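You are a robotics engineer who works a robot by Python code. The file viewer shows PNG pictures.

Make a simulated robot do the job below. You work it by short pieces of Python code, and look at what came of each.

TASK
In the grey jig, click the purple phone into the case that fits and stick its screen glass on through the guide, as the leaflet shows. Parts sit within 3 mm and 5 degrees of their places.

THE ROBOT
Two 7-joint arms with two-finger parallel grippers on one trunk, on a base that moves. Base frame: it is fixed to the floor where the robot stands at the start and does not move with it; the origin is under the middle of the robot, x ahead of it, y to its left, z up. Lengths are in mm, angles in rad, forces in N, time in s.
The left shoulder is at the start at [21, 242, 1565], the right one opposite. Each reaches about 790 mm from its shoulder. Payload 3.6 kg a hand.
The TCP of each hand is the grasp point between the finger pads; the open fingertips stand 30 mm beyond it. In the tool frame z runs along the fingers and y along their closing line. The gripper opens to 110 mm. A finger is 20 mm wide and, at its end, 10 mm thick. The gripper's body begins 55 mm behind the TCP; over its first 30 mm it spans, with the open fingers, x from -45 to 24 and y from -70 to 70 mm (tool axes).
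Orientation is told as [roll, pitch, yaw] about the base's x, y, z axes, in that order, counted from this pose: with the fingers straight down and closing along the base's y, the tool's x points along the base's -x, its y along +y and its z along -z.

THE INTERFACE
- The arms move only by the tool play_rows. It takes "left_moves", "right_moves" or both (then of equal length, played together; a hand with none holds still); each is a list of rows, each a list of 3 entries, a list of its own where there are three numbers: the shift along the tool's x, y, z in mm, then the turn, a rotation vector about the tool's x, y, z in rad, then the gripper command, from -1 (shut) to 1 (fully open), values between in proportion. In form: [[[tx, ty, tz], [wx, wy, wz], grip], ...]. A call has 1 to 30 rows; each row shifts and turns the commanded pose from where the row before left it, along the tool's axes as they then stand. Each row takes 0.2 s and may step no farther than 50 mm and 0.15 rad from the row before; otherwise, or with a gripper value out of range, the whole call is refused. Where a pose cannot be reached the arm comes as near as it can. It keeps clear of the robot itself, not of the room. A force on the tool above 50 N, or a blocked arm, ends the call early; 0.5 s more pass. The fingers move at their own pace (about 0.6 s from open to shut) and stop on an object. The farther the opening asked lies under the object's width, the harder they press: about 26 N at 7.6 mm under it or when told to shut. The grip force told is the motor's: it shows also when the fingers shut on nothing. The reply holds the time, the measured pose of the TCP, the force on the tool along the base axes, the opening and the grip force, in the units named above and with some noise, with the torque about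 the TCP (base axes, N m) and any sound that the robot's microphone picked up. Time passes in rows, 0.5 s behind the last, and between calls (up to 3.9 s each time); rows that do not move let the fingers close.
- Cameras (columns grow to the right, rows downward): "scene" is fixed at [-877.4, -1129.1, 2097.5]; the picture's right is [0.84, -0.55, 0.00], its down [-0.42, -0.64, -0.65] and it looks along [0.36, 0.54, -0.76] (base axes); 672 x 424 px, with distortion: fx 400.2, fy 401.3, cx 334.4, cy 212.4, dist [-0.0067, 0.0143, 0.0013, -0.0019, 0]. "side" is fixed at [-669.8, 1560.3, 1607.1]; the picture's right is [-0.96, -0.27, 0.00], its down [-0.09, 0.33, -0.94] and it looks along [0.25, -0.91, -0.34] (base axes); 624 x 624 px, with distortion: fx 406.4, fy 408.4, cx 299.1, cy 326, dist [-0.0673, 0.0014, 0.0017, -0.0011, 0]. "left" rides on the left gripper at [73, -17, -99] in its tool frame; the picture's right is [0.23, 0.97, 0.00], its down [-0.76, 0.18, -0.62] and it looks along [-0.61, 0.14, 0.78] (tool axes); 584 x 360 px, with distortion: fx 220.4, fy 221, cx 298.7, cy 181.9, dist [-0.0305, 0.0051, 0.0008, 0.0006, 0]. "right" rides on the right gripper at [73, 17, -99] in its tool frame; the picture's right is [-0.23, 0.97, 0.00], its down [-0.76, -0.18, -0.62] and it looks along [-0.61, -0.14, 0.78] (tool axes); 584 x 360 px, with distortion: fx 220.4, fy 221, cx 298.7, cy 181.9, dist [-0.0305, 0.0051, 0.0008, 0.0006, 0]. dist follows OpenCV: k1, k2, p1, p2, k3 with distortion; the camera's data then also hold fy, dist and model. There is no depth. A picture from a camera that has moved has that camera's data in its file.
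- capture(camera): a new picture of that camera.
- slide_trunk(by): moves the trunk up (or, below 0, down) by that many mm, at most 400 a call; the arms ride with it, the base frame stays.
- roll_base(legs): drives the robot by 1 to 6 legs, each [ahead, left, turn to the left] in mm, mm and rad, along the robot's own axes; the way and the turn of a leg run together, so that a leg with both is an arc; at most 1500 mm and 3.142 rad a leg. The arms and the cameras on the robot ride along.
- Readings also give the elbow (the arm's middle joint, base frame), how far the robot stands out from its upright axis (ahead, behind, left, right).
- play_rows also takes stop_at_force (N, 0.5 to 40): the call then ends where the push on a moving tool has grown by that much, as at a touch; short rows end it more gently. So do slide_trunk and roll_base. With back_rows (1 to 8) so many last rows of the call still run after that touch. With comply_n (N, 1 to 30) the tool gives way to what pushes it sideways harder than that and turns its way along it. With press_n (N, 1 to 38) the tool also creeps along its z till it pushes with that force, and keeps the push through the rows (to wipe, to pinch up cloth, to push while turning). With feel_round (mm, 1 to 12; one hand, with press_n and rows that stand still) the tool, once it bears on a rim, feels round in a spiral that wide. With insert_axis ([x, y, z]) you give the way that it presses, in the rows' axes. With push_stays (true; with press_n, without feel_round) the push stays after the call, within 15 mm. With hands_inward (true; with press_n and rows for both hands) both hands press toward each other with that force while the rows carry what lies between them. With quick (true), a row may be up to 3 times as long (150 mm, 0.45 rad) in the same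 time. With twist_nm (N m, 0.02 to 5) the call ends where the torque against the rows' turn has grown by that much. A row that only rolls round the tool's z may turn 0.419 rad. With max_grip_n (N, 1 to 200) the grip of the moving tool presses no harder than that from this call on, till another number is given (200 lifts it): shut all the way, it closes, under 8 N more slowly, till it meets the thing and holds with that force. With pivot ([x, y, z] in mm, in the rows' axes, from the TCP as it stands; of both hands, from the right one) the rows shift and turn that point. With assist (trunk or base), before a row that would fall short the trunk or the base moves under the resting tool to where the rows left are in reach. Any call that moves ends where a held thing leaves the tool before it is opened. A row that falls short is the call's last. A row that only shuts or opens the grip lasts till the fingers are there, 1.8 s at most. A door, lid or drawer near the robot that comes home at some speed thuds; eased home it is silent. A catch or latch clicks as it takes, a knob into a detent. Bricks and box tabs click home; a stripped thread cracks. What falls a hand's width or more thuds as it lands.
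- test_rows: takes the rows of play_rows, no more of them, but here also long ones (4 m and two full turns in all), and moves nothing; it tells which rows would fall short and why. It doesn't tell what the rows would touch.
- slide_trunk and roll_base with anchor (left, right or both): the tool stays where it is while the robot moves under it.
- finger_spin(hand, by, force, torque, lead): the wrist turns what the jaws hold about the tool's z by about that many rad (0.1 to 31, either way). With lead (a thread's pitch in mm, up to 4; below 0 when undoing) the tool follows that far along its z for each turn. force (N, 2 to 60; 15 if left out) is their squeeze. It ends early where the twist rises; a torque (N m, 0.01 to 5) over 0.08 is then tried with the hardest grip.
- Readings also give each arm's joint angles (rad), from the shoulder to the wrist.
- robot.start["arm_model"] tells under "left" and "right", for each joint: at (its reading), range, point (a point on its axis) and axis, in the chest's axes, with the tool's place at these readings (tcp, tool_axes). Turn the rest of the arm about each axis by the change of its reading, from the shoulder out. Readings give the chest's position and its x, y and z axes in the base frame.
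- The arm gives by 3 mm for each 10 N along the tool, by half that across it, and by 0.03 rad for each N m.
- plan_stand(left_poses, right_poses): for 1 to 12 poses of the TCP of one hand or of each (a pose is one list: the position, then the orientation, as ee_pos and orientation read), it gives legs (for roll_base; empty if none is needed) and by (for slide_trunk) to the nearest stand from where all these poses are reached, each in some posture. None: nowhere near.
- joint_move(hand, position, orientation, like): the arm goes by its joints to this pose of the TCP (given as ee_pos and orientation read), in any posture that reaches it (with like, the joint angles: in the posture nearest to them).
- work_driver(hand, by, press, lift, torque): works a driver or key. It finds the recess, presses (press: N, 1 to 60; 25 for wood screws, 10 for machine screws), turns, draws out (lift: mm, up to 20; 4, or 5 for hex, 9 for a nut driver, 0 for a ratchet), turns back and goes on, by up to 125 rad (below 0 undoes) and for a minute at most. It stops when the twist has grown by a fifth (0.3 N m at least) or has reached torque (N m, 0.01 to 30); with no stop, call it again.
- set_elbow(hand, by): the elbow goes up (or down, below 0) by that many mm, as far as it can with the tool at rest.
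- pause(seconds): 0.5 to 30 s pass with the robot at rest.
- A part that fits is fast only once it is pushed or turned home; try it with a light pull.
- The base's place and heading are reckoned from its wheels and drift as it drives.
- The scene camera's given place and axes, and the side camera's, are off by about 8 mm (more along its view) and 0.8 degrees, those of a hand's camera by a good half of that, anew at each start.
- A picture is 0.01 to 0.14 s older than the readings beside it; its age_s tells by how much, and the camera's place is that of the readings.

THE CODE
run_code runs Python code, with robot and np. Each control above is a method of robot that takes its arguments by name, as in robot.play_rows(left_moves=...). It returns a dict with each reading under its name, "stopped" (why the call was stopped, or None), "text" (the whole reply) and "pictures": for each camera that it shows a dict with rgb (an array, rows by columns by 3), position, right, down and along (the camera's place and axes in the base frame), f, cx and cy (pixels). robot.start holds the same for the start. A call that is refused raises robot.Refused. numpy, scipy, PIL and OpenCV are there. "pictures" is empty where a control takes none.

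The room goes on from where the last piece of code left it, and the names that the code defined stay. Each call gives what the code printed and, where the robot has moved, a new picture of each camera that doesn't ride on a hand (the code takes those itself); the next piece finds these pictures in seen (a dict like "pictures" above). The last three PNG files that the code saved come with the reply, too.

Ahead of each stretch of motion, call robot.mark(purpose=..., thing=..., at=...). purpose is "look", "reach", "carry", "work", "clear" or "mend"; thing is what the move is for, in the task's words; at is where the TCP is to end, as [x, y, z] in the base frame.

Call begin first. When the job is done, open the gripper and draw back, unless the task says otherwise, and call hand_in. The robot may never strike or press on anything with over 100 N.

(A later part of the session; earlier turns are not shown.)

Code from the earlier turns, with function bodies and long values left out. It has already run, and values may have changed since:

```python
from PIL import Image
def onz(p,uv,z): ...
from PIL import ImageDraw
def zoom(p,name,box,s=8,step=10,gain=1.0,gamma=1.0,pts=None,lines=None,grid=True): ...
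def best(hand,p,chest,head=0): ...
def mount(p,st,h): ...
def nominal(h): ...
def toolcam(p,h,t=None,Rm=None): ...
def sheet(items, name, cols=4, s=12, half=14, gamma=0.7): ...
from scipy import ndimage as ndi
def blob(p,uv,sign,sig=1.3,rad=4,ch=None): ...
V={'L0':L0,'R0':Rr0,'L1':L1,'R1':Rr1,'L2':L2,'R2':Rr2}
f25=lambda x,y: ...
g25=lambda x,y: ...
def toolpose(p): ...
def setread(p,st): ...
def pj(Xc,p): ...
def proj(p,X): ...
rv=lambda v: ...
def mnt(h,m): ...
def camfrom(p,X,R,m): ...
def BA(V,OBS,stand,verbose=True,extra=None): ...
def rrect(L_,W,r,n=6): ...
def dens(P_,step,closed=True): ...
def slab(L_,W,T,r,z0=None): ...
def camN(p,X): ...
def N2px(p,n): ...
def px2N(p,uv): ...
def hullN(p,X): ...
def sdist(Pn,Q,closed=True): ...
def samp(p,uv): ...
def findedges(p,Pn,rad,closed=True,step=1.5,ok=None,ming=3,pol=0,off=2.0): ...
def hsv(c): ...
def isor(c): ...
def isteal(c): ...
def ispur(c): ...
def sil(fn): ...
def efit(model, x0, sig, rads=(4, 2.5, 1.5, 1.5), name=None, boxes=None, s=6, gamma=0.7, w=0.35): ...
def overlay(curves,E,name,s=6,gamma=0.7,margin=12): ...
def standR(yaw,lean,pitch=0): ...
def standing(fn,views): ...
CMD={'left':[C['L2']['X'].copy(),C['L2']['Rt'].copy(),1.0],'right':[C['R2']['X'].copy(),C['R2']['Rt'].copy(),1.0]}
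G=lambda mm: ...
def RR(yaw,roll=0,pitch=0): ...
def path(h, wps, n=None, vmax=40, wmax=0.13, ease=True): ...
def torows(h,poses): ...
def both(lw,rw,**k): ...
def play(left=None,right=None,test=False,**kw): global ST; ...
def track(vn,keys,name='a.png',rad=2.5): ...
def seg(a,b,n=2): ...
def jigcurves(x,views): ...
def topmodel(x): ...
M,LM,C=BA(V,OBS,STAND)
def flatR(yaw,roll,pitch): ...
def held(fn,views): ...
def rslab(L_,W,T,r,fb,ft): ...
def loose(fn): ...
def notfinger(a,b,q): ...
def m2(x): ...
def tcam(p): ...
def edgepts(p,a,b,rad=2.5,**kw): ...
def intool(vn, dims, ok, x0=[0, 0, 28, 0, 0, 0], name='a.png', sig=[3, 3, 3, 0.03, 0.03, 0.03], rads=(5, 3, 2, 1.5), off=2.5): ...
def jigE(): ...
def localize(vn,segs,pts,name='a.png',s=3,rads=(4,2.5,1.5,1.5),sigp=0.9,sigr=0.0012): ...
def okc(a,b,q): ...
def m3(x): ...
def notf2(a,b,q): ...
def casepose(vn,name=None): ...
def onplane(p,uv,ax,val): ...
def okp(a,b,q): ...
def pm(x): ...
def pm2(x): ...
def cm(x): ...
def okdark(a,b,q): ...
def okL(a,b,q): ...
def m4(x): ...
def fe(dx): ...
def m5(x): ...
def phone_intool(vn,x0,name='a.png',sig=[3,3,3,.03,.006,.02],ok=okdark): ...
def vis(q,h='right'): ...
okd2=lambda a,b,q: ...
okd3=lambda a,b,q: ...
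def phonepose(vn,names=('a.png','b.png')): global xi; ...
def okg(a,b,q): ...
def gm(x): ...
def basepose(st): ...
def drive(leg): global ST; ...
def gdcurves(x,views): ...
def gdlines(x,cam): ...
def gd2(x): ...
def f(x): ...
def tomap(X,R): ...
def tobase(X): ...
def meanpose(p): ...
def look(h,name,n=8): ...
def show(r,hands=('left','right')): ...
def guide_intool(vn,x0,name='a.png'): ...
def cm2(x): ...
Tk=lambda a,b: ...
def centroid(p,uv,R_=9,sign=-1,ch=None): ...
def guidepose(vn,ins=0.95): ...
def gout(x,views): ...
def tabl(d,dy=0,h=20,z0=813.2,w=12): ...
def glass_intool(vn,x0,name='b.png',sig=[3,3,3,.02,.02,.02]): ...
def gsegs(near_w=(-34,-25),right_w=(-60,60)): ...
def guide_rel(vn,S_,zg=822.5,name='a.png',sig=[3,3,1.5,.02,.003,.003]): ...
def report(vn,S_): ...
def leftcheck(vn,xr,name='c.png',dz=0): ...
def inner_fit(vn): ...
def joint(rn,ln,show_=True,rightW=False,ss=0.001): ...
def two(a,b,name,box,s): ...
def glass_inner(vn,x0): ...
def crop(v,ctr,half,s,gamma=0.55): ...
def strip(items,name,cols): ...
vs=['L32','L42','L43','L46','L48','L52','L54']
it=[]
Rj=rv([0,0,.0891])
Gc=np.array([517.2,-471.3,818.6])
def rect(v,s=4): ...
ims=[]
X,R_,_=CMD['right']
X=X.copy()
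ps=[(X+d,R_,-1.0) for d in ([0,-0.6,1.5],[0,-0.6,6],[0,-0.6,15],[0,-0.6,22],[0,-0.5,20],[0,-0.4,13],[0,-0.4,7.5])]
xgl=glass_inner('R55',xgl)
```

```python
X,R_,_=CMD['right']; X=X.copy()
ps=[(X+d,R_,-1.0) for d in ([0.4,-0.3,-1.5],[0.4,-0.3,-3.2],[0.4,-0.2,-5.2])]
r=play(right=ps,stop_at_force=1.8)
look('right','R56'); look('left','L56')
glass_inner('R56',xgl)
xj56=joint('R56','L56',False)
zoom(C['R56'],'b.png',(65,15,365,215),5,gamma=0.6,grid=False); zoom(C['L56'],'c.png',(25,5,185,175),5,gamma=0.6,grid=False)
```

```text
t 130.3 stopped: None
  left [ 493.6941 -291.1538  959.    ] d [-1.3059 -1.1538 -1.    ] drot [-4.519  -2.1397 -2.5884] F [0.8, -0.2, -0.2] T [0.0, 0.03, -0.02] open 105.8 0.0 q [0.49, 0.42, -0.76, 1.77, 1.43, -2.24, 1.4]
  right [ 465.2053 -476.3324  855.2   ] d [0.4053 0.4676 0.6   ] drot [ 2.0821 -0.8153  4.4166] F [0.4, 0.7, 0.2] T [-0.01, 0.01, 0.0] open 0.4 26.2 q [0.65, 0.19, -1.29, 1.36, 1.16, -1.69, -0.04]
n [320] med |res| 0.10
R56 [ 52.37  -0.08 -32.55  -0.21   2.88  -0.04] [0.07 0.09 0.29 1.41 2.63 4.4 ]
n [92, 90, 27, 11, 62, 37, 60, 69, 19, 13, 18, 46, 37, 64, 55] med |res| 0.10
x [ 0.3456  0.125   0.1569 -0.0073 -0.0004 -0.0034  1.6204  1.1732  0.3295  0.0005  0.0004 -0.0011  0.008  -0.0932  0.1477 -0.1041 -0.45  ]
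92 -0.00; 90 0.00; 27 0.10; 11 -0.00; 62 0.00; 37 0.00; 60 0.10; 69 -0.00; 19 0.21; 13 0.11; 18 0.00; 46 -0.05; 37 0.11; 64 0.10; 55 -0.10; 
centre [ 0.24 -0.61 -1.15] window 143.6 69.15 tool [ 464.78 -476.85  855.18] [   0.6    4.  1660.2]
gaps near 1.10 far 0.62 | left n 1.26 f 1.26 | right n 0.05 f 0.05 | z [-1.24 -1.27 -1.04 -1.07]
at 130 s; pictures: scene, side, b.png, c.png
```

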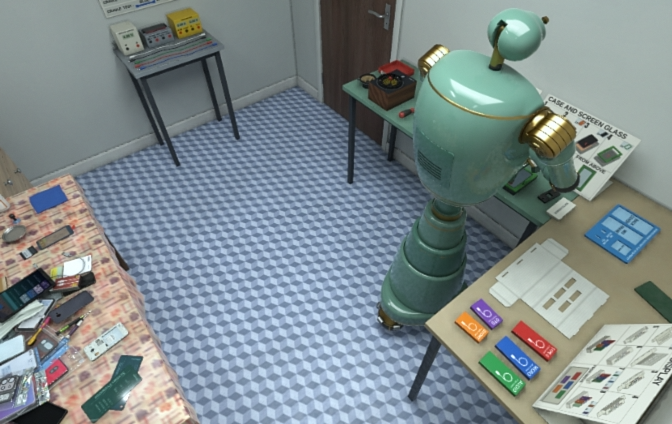

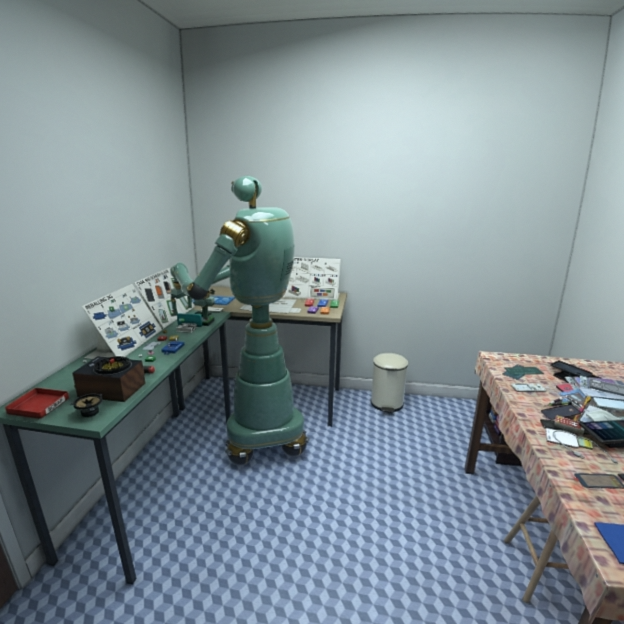

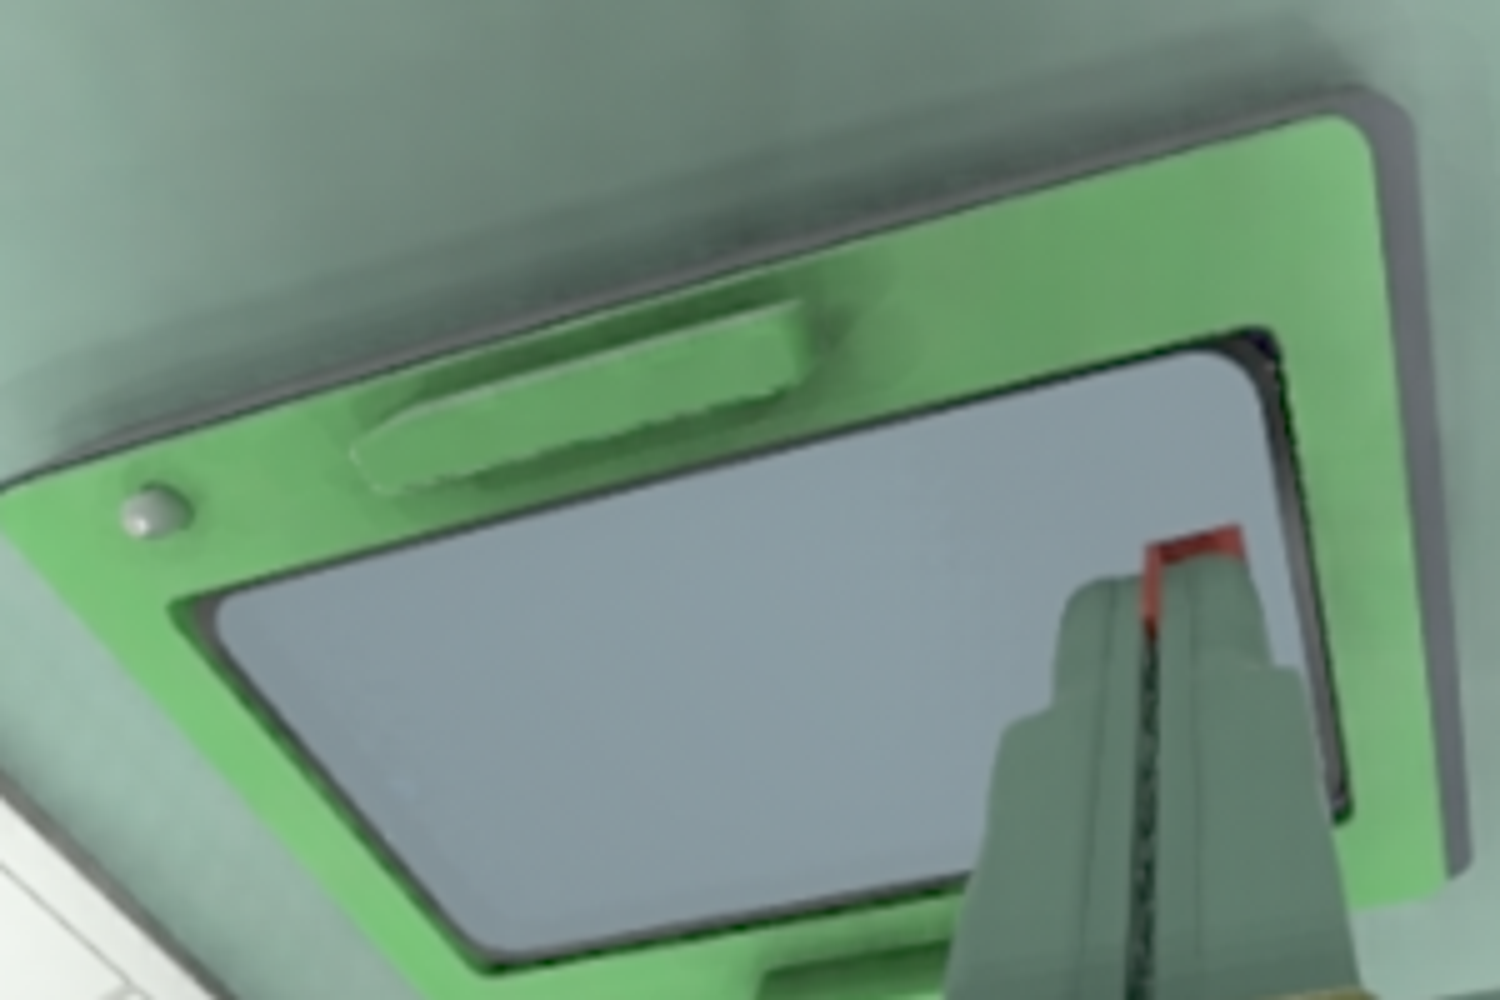

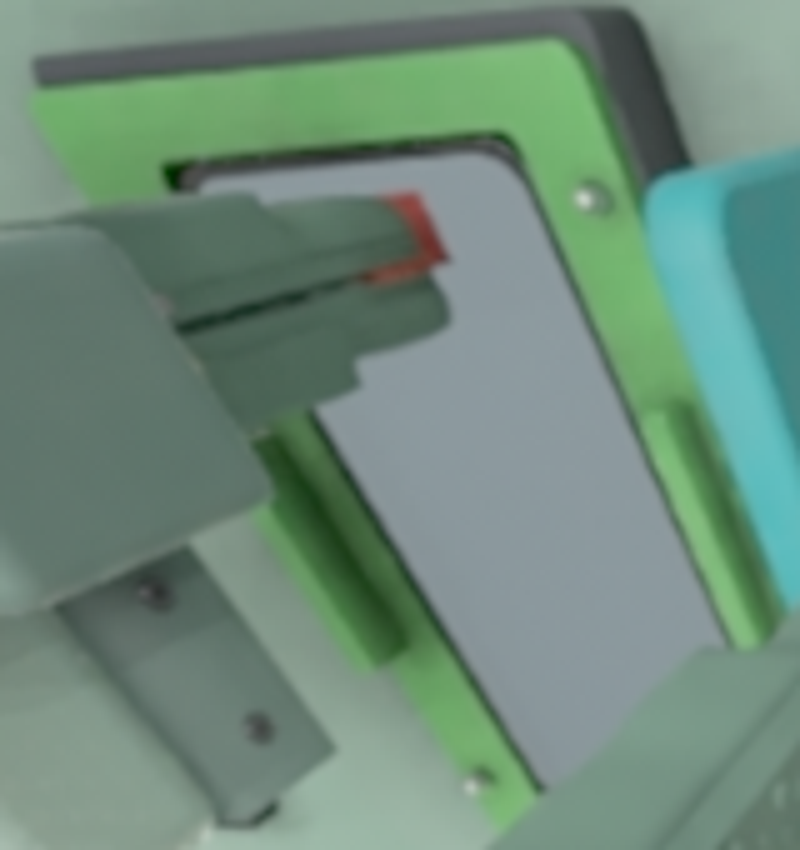

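```python
X,R_,_=CMD['right']; X=X.copy()
ps=[(X+d,R_,-1.0) for d in ([-0.1,0.4,-1.0],[-0.15,0.65,-2.1])]
r=play(right=ps,stop_at_force=1.8)
look('right','R57'); look('left','L57')
xj57=joint('R57','L57',False)
def dot(v,xg_=None):
    cam=camfrom(V[v],np.zeros(3),RR(np.pi/2),M['right']); xg_=glass_inner(v,xgl); Rg_=flatR(*xg_[3:6])
    gap=C[v]['X'][2]-852.0
    P=Rg_@[61.5,0,-0.5-max(gap,0)]+xg_[:3]; u=blob(V[v],proj(cam,P)[0],1,1.5,3,ch=2); Q=onz(cam,u,P[2]); d=Rg_.T@(Q-xg_[:3]); print(v,'camera dot in glass frame',d.round(2)); return d
for v in ('R41','R42','R52','R53','R54','R56','R57'): dot(v)
zoom(C['R57'],'b.png',(65,15,365,215),5,gamma=0.6,grid=False)
```

```text
t 131.0 stopped: None
  left [ 493.6941 -291.1538  959.    ] d [-1.3059 -1.1538 -1.    ] drot [-4.519  -2.1397 -2.5884] F [0.0, 1.1, -0.5] T [0.03, -0.02, -0.02] open 105.8 0.0 q [0.49, 0.42, -0.76, 1.77, 1.43, -2.24, 1.4]
  right [ 462.6822 -477.7933  851.8   ] d [-1.9678 -1.6433 -0.7   ] drot [ 2.0821 -0.8153  4.4166] F [0.3, -0.4, -0.3] T [-0.01, 0.04, 0.01] open 0.4 26.1 q [0.65, 0.18, -1.29, 1.35, 1.16, -1.68, -0.04]
n [94, 0, 27, 11, 63, 37, 57, 69, 19, 13, 18, 42, 37, 57, 54] med |res| 0.10
x [ 0.2918  1.4226  0.6569 -0.015  -0.0029 -0.0032  0.565   0.7043  1.2275  0.0037  0.0006 -0.0028  0.0098  2.8354  0.0194 -2.7456 -0.45  ]
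94 0.10; 27 -0.00; 11 -0.30; 63 0.00; 37 0.00; 57 -0.20; 69 -0.11; 19 0.00; 13 0.00; 18 -0.05; 42 0.11; 37 0.11; 57 0.10; 54 -0.10; 
centre [-1.53  0.34 -3.73] window 140.95 69.15 tool [ 462.73 -475.9   852.74] [  -1.1   13.1 1660.3]
gaps near -2.12 far 0.95 | left n 0.27 f 0.26 | right n 0.93 f 0.94 | z [-4.23 -4.05 -3.41 -3.22]
n [323] med |res| 0.10
R41 [ 52.38  -0.89 -32.49  -1.72   7.58  -2.53] [0.07 0.09 0.29 1.39 2.69 4.38]
R41 camera dot in glass frame [65.41  1.82 -0.52]
n [323] med |res| 0.10
R42 [ 52.37  -0.91 -32.49  -1.67   6.76  -2.65] [0.07 0.09 0.29 1.37 2.66 4.39]
R42 camera dot in glass frame [65.41  1.82 -0.52]
n [320] med |res| 0.10
R52 [ 52.36   0.07 -32.61  -1.01   0.9   -4.01] [0.07 0.1  0.3  1.44 2.65 4.51]
R52 camera dot in glass frame [65.43  1.84 -0.83]
n [320] med |res| 0.10
R53 [ 52.36   0.   -32.53  -1.69   0.65  -5.03] [0.07 0.1  0.3  1.44 2.66 4.53]
R53 camera dot in glass frame [65.43  1.84 -0.52]
n [320] med |res| 0.10
R54 [ 52.36  -0.1  -32.44  -0.1    3.97  -0.11] [0.07 0.09 0.29 1.4  2.63 4.33]
R54 camera dot in glass frame [65.43  1.83 -0.54]
n [320] med |res| 0.10
R56 [ 52.37  -0.08 -32.55  -0.21   2.88  -0.04] [0.07 0.09 0.29 1.41 2.63 4.4 ]
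R56 camera dot in glass frame [62.98  0.85 -3.53]
n [320] med |res| 0.10
R57 [ 52.36  -0.1  -32.44  -0.21   4.24  -0.06] [0.07 0.1  0.29 1.41 2.65 4.38]
R57 camera dot in glass frame [65.43  1.83 -0.59]
at 131 s; pictures: scene, side, b.png
```

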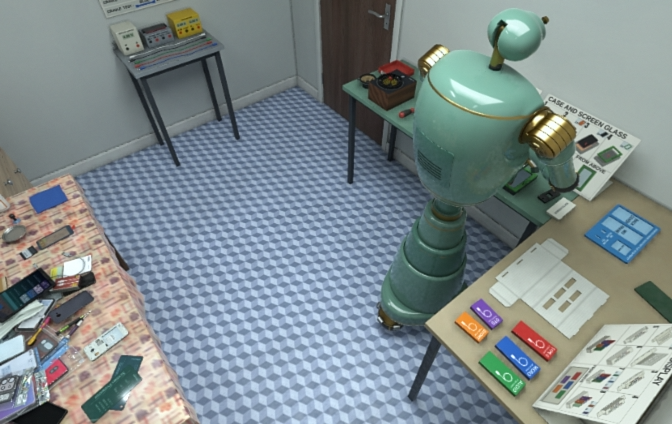

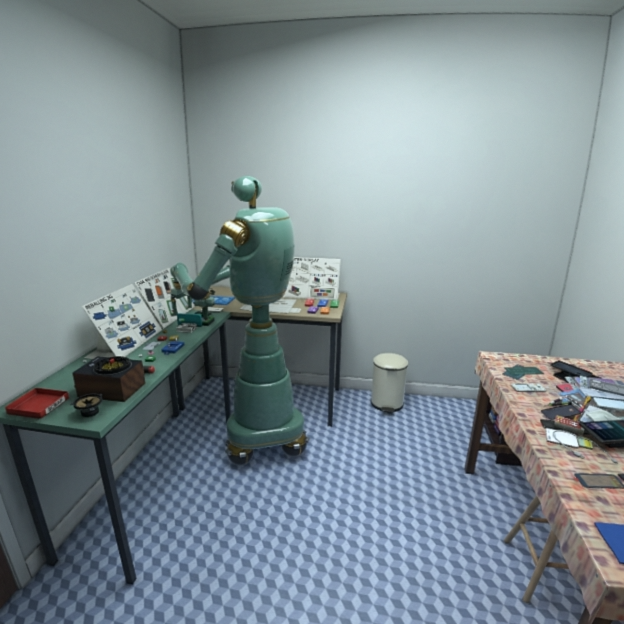

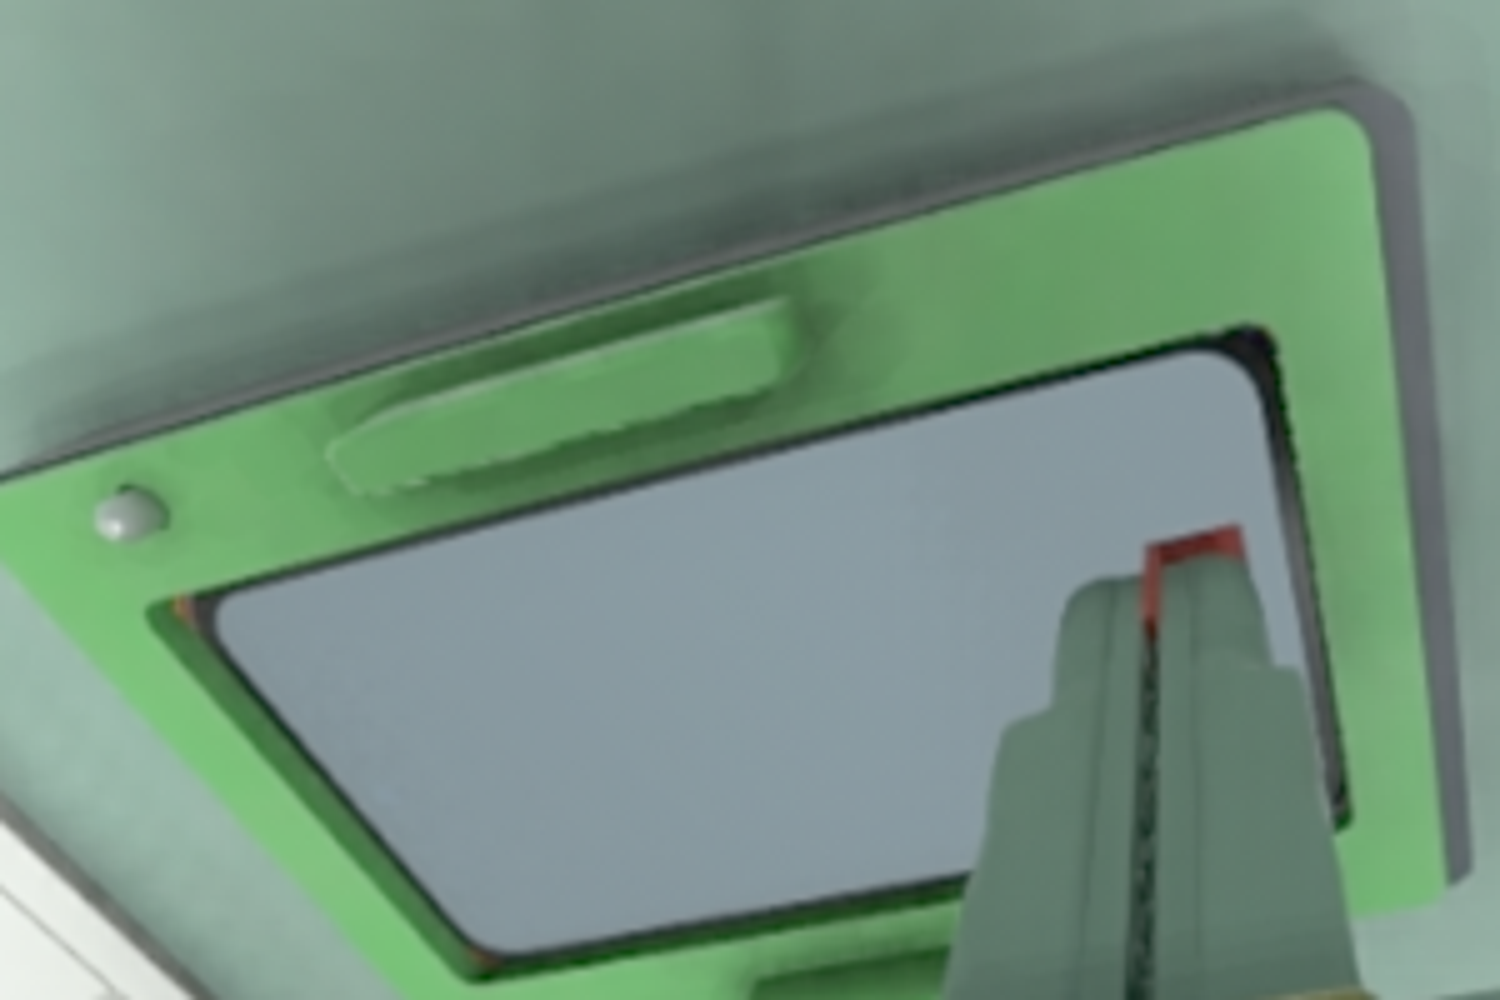

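```python
def rect_t(v,xg_,gap,s=8):
    cam=camfrom(V[v],np.zeros(3),RR(np.pi/2),M['right']); Rg_=flatR(*xg_[3:6])
    xs=np.arange(50,76,1/s); ys=np.arange(12,-12,-1/s); Xg_,Yg_=np.meshgrid(xs,ys)
    P=np.c_[Xg_.ravel(),Yg_.ravel(),np.full(Xg_.size,-0.6-gap)]@Rg_.T+xg_[:3]
    a=samp(cam,proj(cam,P)).reshape(len(ys),len(xs),3); return a,xs,ys
ims=[]
import io,contextlib
for v,gap in (('R41',0.2),('R42',0),('R52',0),('R53',0),('R54',0.5),('R57',0.5)):
    with contextlib.redirect_stdout(io.StringIO()): xg_=glass_inner(v,xgl)
    a,xs,ys=rect_t(v,xg_,gap); g=a[:,:,2]-0.0*a[:,:,0]; sm=ndi.gaussian_filter(g,6); sub=sm[(ys<5)&(ys>-5)][:,(xs>57)&(xs<64)]; i=np.unravel_index(sub.argmax(),sub.shape)
    print(v,xs[(xs>57)&(xs<64)][i[1]],ys[(ys<5)&(ys>-5)][i[0]])
    m=np.median(g[:,:60]); im=Image.fromarray(np.clip((g/m-1)*1500+120,0,255).astype(np.uint8)).convert('RGB'); d=ImageDraw.Draw(im); d.line([(0,96),(30,96)],fill=(255,0,0)); d.text((3,3),v,fill=(255,0,0)); ims.append(im)
strip(ims,'a.png',6)
```

```text
R41 61.375 0.0
R42 61.625 0.125
R52 63.25 1.375
R53 63.125 1.375
R54 63.25 -0.625
R57 63.875 0.375
at 131 s; pictures: a.png
```

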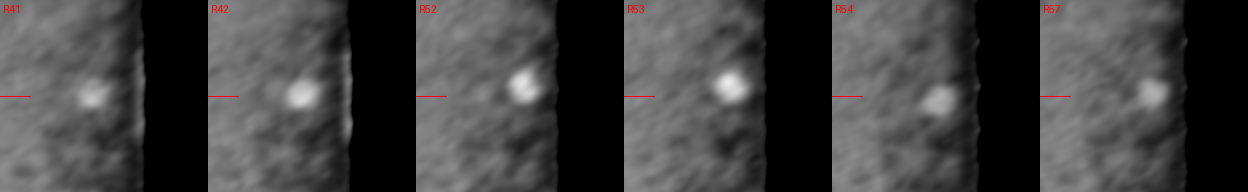

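```python
X,R_,_=CMD['right']; X=X.copy()
r=play(right=[(X+[1.0,0.25,0.0],R_,-1.0)],stop_at_force=2.5)
look('right','R58')
def dotrep(vs):
    ims=[]
    for v,gap in vs:
        with contextlib.redirect_stdout(io.StringIO()): xg_=glass_inner(v,xgl)
        a,xs,ys=rect_t(v,xg_,gap); g=a[:,:,2]; sm=ndi.gaussian_filter(g,6); kx=(xs>57)&(xs<65); ky=(ys<5)&(ys>-5); sub=sm[ky][:,kx]; i=np.unravel_index(sub.argmax(),sub.shape)
        print(v,'dot',xs[kx][i[1]],ys[ky][i[0]],'in tool',(xg_*[1,1,1,1000,1000,1000]).round(2))
        m=np.median(g[:,:60]); im=Image.fromarray(np.clip((g/m-1)*1500+120,0,255).astype(np.uint8)).convert('RGB'); d=ImageDraw.Draw(im); d.line([(0,96),(30,96)],fill=(255,0,0)); d.text((3,3),v,fill=(255,0,0)); ims.append(im)
    strip(ims,'a.png',len(ims))
dotrep([('R57',.5),('R58',.5)])
zoom(C['R58'],'b.png',(65,15,365,215),5,gamma=0.6,grid=False)
```

```text
t 131.5 stopped: None
  left [ 493.6926 -291.2538  959.    ] d [-1.3074 -1.2538 -1.    ] drot [-4.519  -2.1397 -2.5884] F [0.4, -0.2, -0.5] T [0.02, 0.01, 0.02] open 105.8 0.1 q [0.49, 0.42, -0.76, 1.77, 1.43, -2.24, 1.4]
  right [ 464.6038 -476.423   851.7   ] d [-1.0462 -0.523  -0.8   ] drot [ 2.0821 -0.8153  4.4166] F [0.2, -0.1, 0.1] T [-0.02, -0.01, -0.01] open 0.4 25.7 q [0.65, 0.18, -1.29, 1.34, 1.16, -1.68, -0.05]
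R57 dot 63.875 0.375 in tool [ 52.36  -0.1  -32.44  -0.21   4.24  -0.06]
R58 dot 63.25 -0.625 in tool [ 52.36  -0.1  -32.46  -0.33   3.69  -0.61]
at 132 s; pictures: scene, side, a.png, b.png
```

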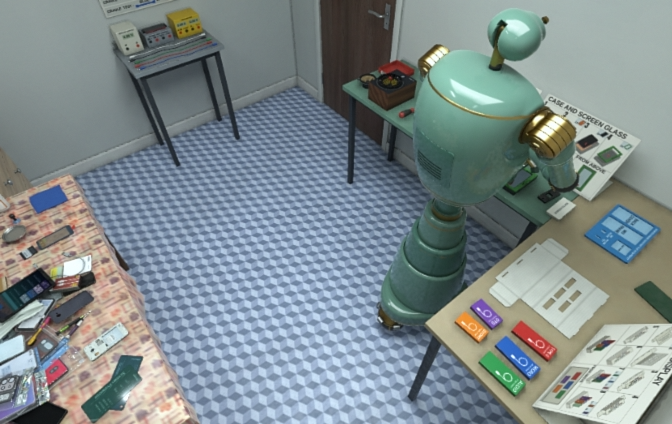

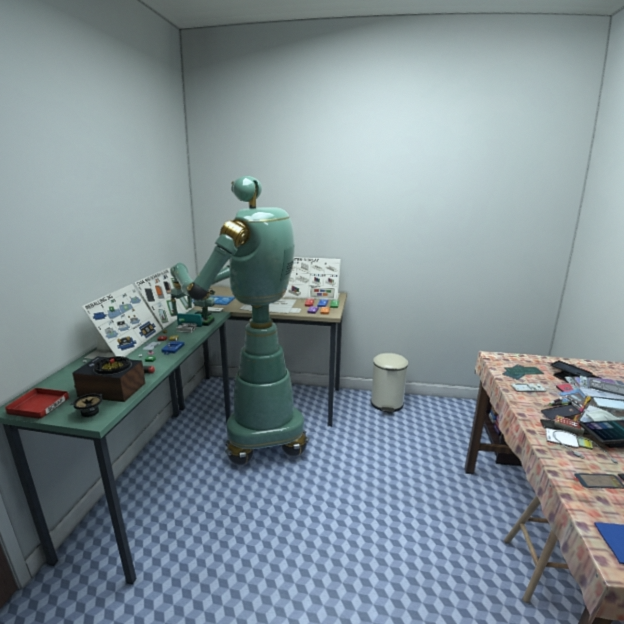

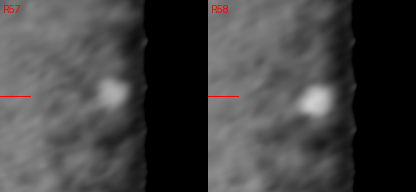

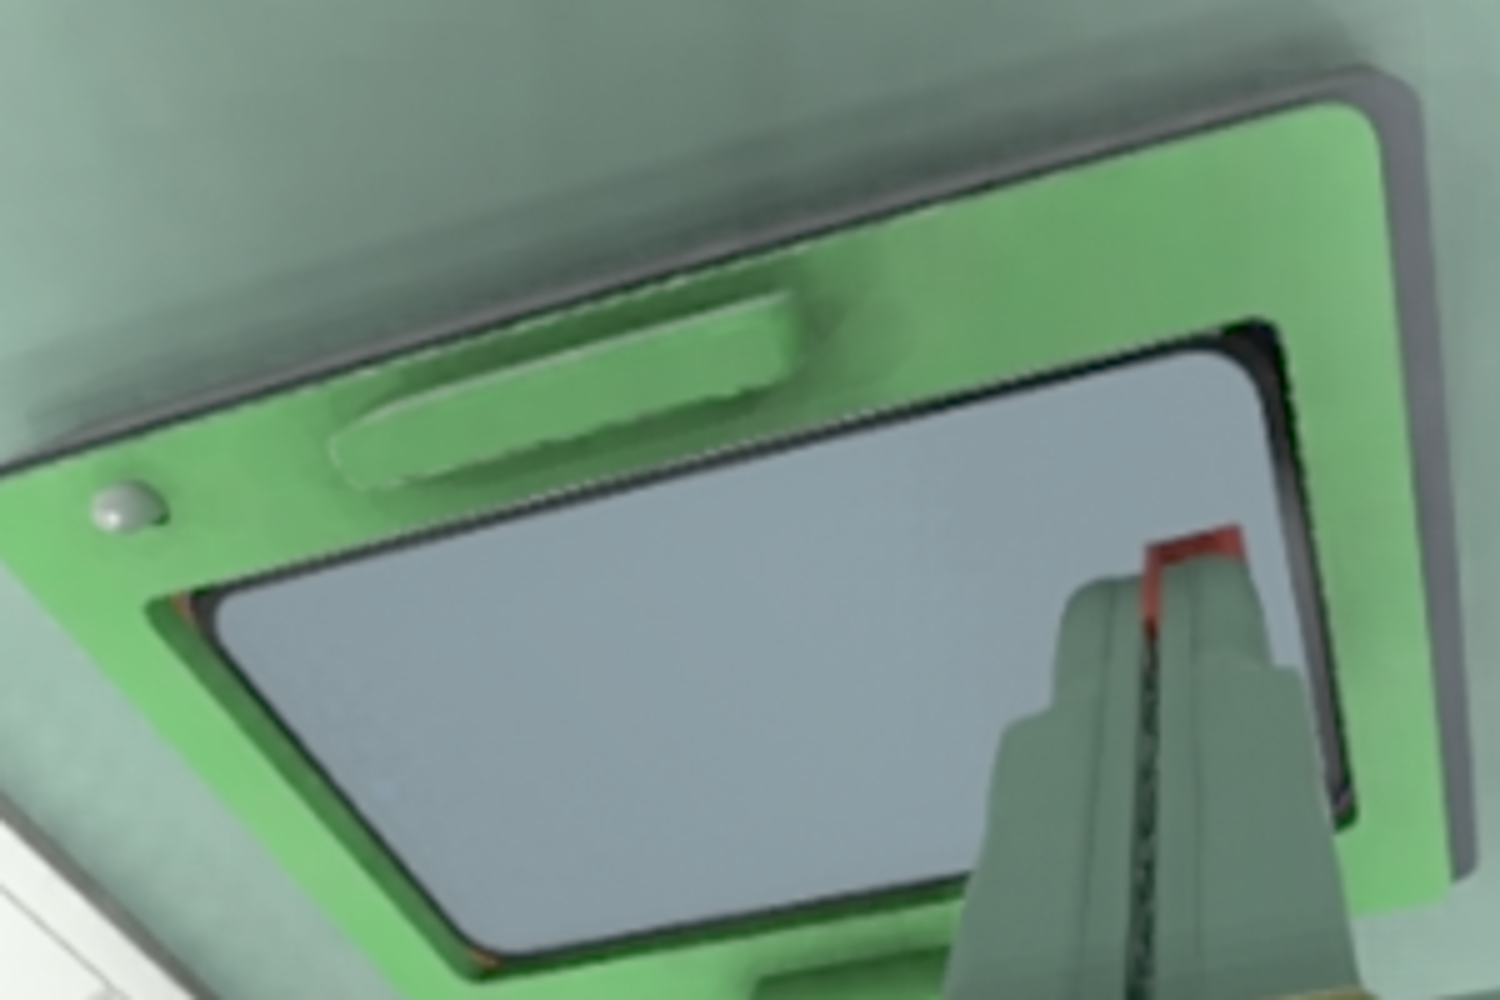

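```python
X,R_,_=CMD['right']; X=X.copy()
robot.mark(purpose='work',thing='screen glass',at=tobase([464.8,-476.3,851.8]).tolist())
ps=[(X+[0.1,-0.15,-d],R_,-1.0) for d in (0.7,1.4,2.1,2.8,3.5,4.2)]
r=play(right=ps,stop_at_force=4.0)
print(r['text'].split('\n')[-1])
look('right','R59'); look('left','L59')
dotrep([('R59',0)])
zoom(C['R59'],'b.png',(65,15,365,215),5,gamma=0.6,grid=False)
```

```text
t 132.6 stopped: stopped in row 3 (right hand): the force on the tool changed by as much as was asked; the commanded pose now lies on the row's line, as far along as the tool got
  left [ 493.4926 -291.2507  959.    ] d [-1.5074 -1.2507 -1.    ] drot [-4.519  -2.1397 -2.5884] F [-0.2, 0.0, -0.3] T [0.04, -0.01, -0.01] open 105.8 0.1 q [0.49, 0.42, -0.76, 1.77, 1.43, -2.24, 1.4]
  right [ 464.8022 -476.5261  851.5   ] d [-0.9478 -0.4761  3.2   ] drot [ 2.0821 -0.8153  4.4166] F [-1.0, -0.1, 0.5] T [-0.01, 0.01, 0.0] open 0.4 26.0 q [0.65, 0.18, -1.29, 1.34, 1.16, -1.68, -0.05]
stopped in row 3 (right hand): the force on the tool changed by as much as was asked; the commanded pose now lies on the row's line, as far along as the tool got
R59 dot 62.75 -0.75 in tool [ 52.38  -0.11 -32.37  -0.16   3.34  -0.62]
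at 133 s; pictures: scene, side, a.png, b.png
```

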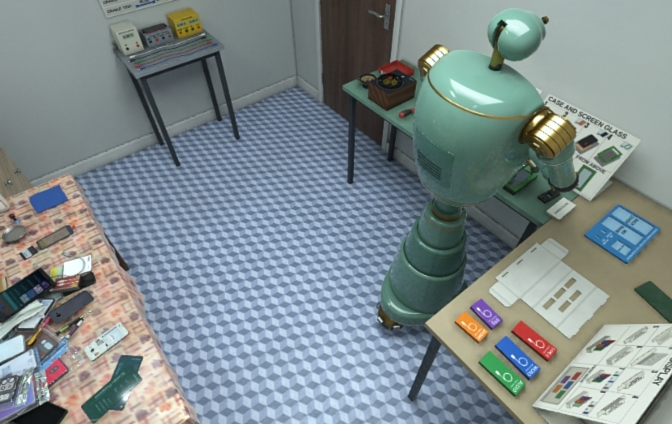

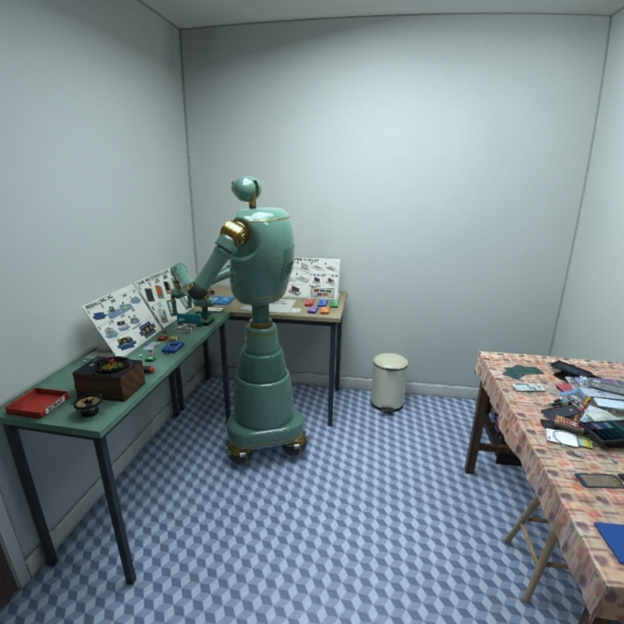

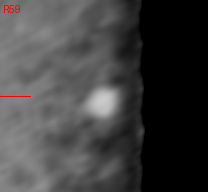

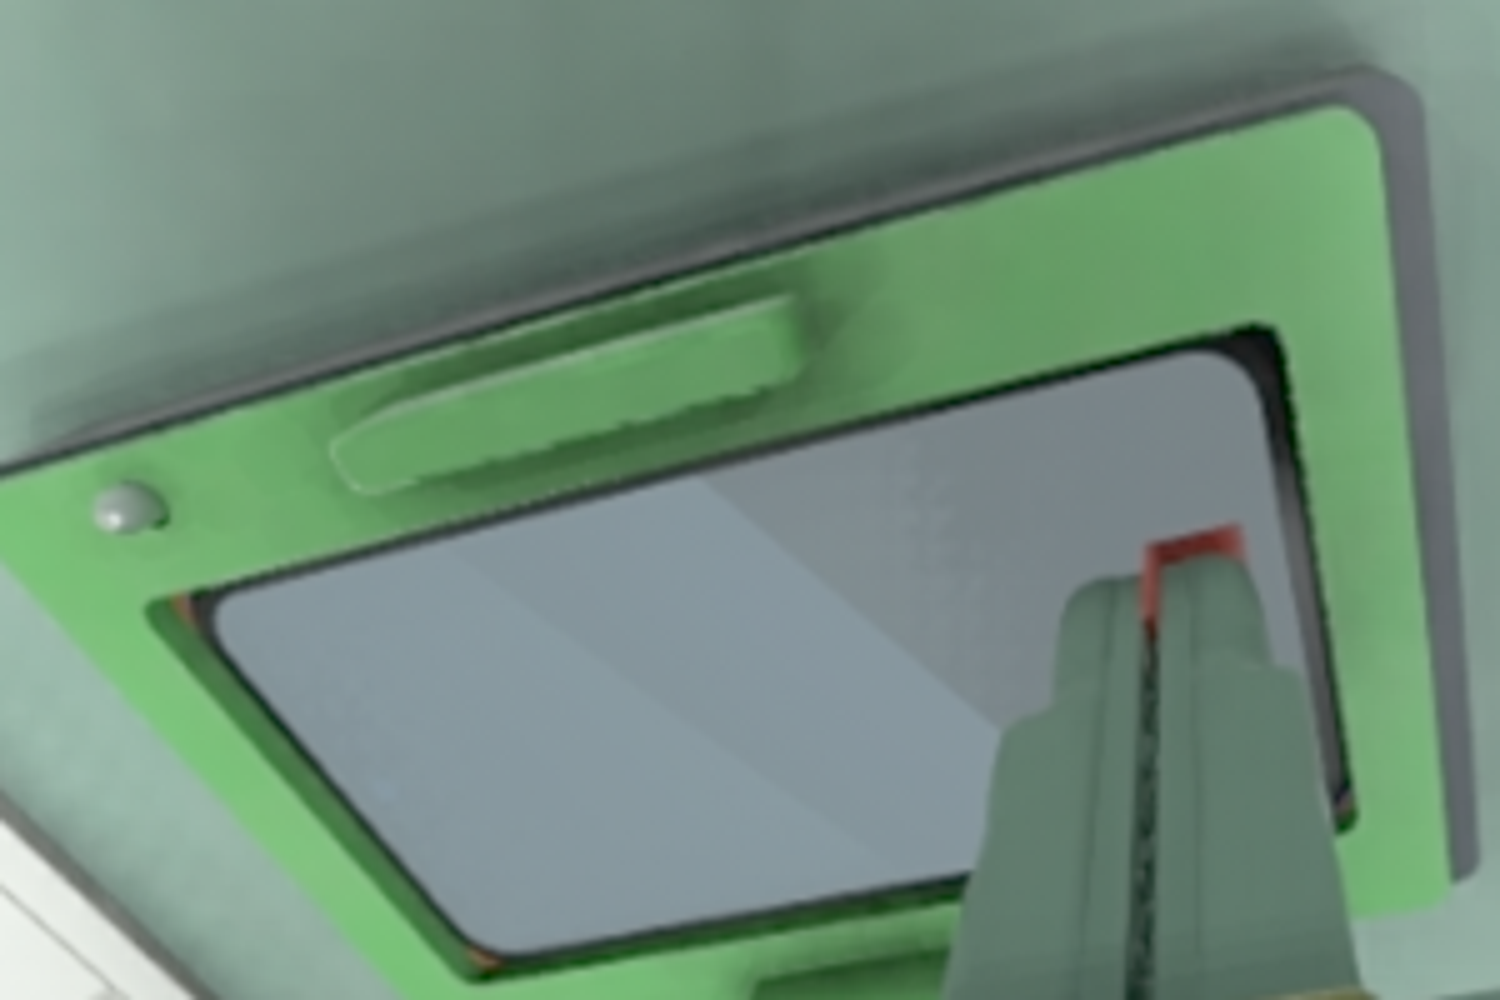

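```python
CMD['right'][0][2]=851.3
X,R_,_=CMD['right']; X=X.copy()
robot.mark(purpose='clear',thing='screen glass (red tab)',at=tobase(X+[0,0,28]).tolist())
g=G(9)
r=play(right=[(X,R_,g),(X,R_,g)])
look('right','R60'); look('left','L60')
two('R59','R60','b.png',(65,15,365,215),4)
```

```text
t 133.3 stopped: None
  left [ 493.6941 -291.1538  959.    ] d [-1.3059 -1.1538 -1.    ] drot [-4.519  -2.1397 -2.5884] F [-0.9, -0.3, 0.1] T [-0.03, 0.04, -0.03] open 105.8 0.1 q [0.49, 0.42, -0.76, 1.77, 1.43, -2.24, 1.4]
  right [ 464.524  -475.1216  851.6   ] d [-1.226   0.9284  0.3   ] drot [ 2.0821 -0.8153  4.4166] F [0.0, -0.2, -0.2] T [0.01, 0.0, 0.0] open 9.1 0.1 q [0.65, 0.18, -1.29, 1.34, 1.16, -1.68, -0.05]
  >> left_mean force: [-0.16, 0.35, -0.11]
  >> right_mean force: [-0.05, 0.03, 0.4]
at 133 s; pictures: scene, side, tmp.png, b.png
```

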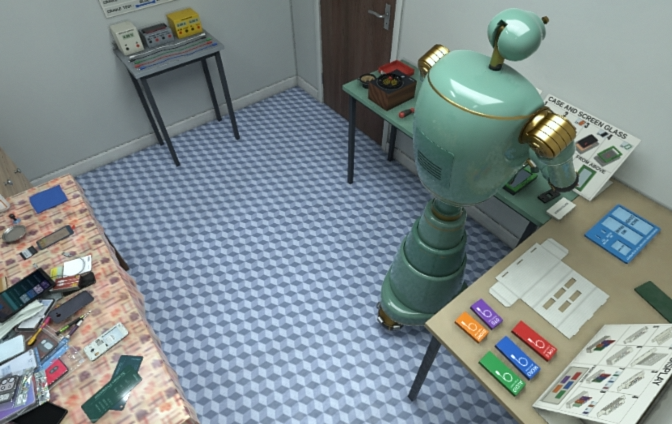

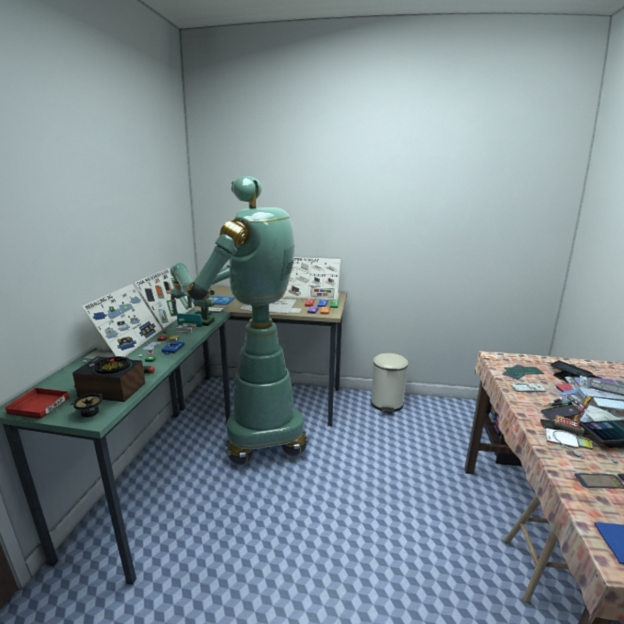

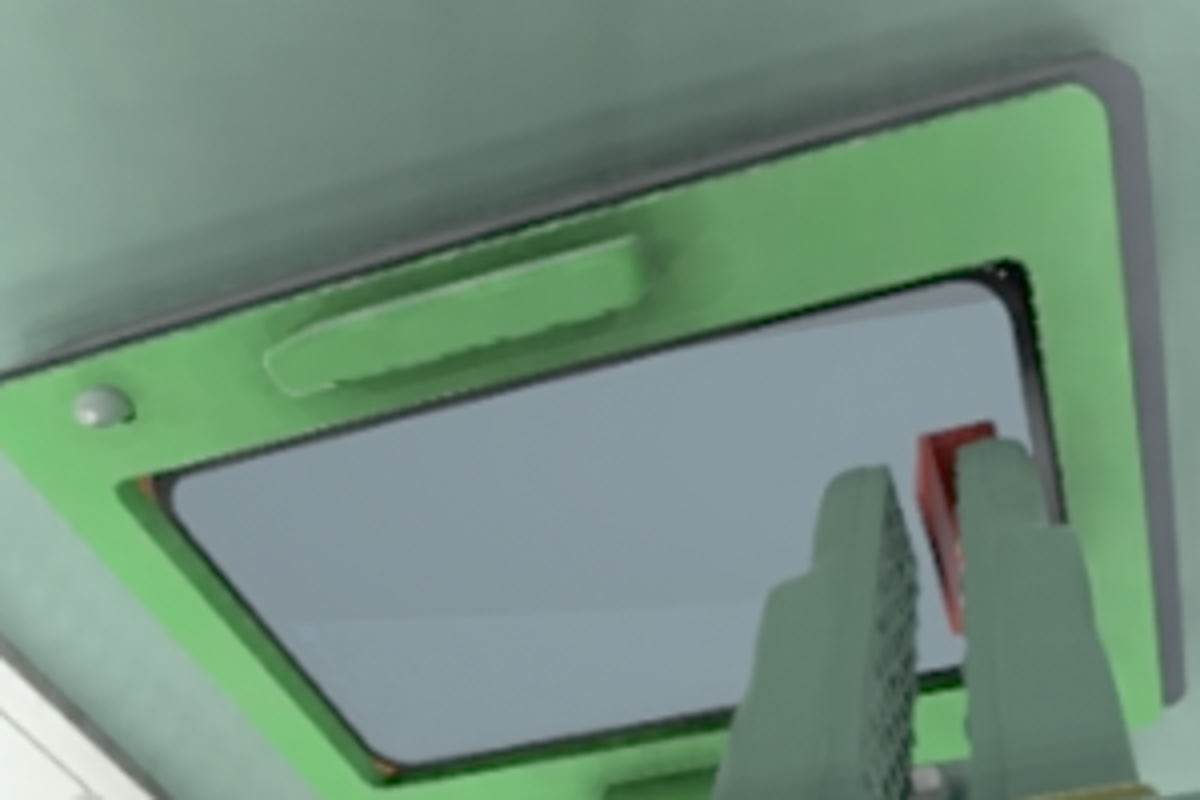

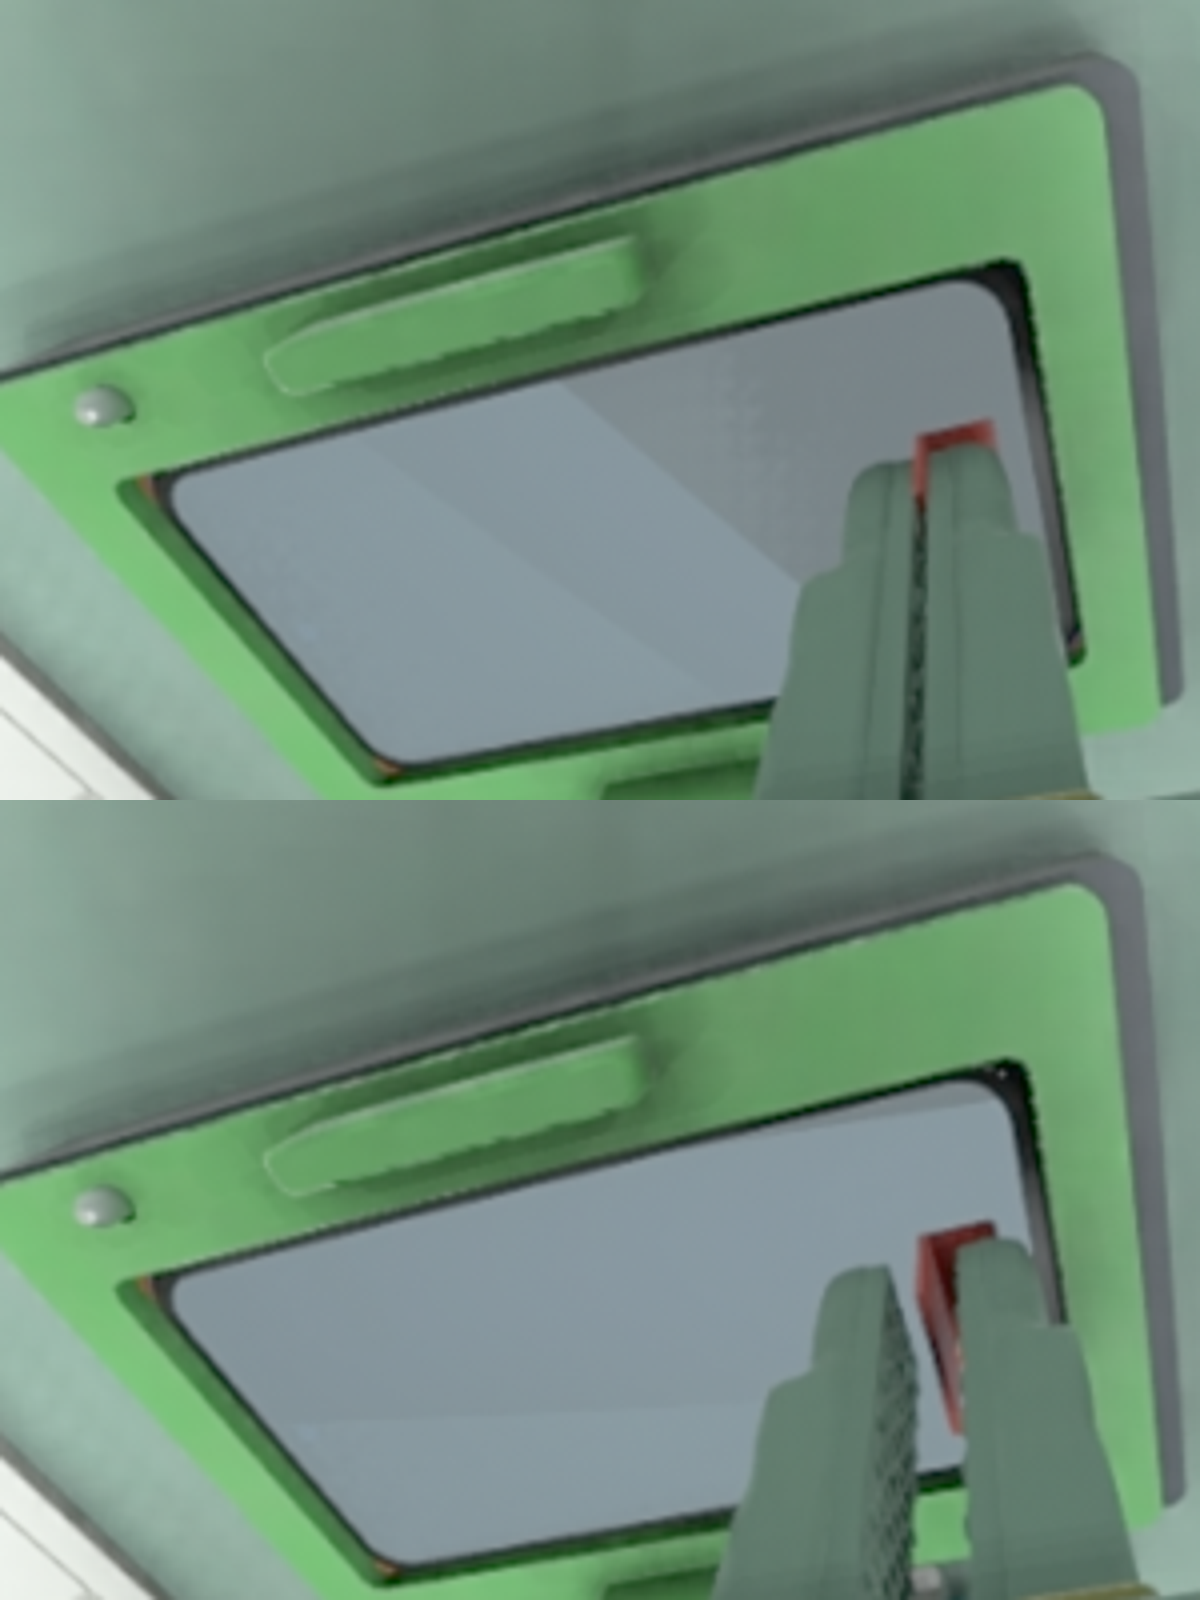

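```python
X,R_,_=CMD['right']; X=X.copy(); g=G(9)
robot.mark(purpose='reach',thing='screen glass',at=tobase([517,-471,848.6]).tolist())
ps=[(X+[0,0,9],R_,g),(X+[0,0,21],R_,g),(X+[2,0.2,28],R_,g),(X+[14,1.2,29],R_,G(5)),(X+[34,3,26],R_,-1.0),(np.array([515.5,-471.6,866.]),R_,-1.0),(np.array([517.5,-471.4,856.]),R_,-1.0)]
r=play(right=ps)
robot.mark(purpose='work',thing='screen glass',at=tobase([517,-471,848.3]).tolist())
ps=[(np.array([517.5,-471.4,z]),R_,-1.0) for z in (851.5,849.5,848,846.5,845.5)]
r=play(right=ps,stop_at_force=3.0)
print(r['text'].split('\n')[-1])
look('right','R61')
CMD['right'][0][2]=r['right_ee_pos'][2]-1.0
X,R_,_=CMD['right']
r=play(right=[(X,R_,-1.0)]*8,press_n=20)
print([l for l in r['text'].split('\n') if not l.startswith(('left_','right_'))])
look('right','R62')
two('R61','R62','b.png',(130,20,450,230),4)
```

```text
t 135.1 stopped: None
  left [ 493.6926 -291.2538  959.    ] d [-1.3074 -1.2538 -1.    ] drot [-4.519  -2.1397 -2.5884] F [0.3, -0.4, 0.4] T [-0.01, 0.05, -0.02] open 105.8 0.0 q [0.49, 0.42, -0.76, 1.77, 1.43, -2.24, 1.4]
  right [ 514.9145 -469.7062  856.2   ] d [-2.5855  1.6938  0.2   ] drot [-0.     -0.      5.4176] F [0.4, 0.6, 0.0] T [0.01, 0.02, 0.04] open 0.1 18.1 q [0.74, 0.08, -1.25, 1.11, 1.19, -1.62, -0.21]
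t 136.6 stopped: stopped in row 5 (right hand): the force on the tool changed by as much as was asked; the commanded pose now lies on the row's line, as far along as the tool got
  left [ 493.4926 -291.2507  959.    ] d [-1.5074 -1.2507 -1.    ] drot [-4.519  -2.1397 -2.5884] F [-0.8, 0.4, 0.3] T [0.02, 0.01, -0.02] open 105.8 0.1 q [0.49, 0.42, -0.76, 1.77, 1.43, -2.24, 1.4]
  right [ 516.905  -470.3372  848.6   ] d [-0.595   1.0628  3.1   ] drot [-0.     -0.      5.4176] F [-1.3, -0.8, 2.7] T [0.01, 0.06, 0.02] open 0.1 18.1 q [0.73, 0.08, -1.25, 1.07, 1.17, -1.59, -0.23]
stopped in row 5 (right hand): the force on the tool changed by as much as was asked; the commanded pose now lies on the row's line, as far along as the tool got
t 138.3 stopped: None
  left [ 494.2019 -290.6617  959.5   ] d [-0.7981 -0.6617 -0.5   ] drot [-4.519  -2.1397 -2.5884] F [-0.2, 0.8, -0.7] T [0.01, 0.0, 0.0] open 105.8 0.1 q [0.49, 0.42, -0.76, 1.77, 1.43, -2.24, 1.4]
  right [ 517.0065 -470.2388  848.2   ] d [-0.4935  1.1612  0.6   ] drot [-1.9004 -1.1784  6.4186] F [-4.4, -3.8, 19.6] T [-0.1, 0.11, -0.05] open 0.1 18.6 q [0.73, 0.07, -1.25, 1.06, 1.17, -1.59, -0.24]
  >> left_mean force: [0.04, -0.02, 0.0]
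  >> right_mean force: [-3.83, -3.57, 17.68]
['time: 138.3', "right joints allow a turn about the tool's z of: [3.491, -2.793]", 'trunk travel left (down, up): [-478.0, 285.0]', 'robot x, y, heading: [109.2, -450.0, 0.016]', 'stands out: [471.0, 288.0, 425.0, 311.0]', 'chest position: [122.4, -451.2, 1363.9]', 'chest axes: [[0.9992, 0.0188, -0.0343], [-0.0188, 0.9998, 0.0003], [0.0343, 0.0004, 0.9994]]']
at 138 s; pictures: scene, side, tmp.png, b.png
```

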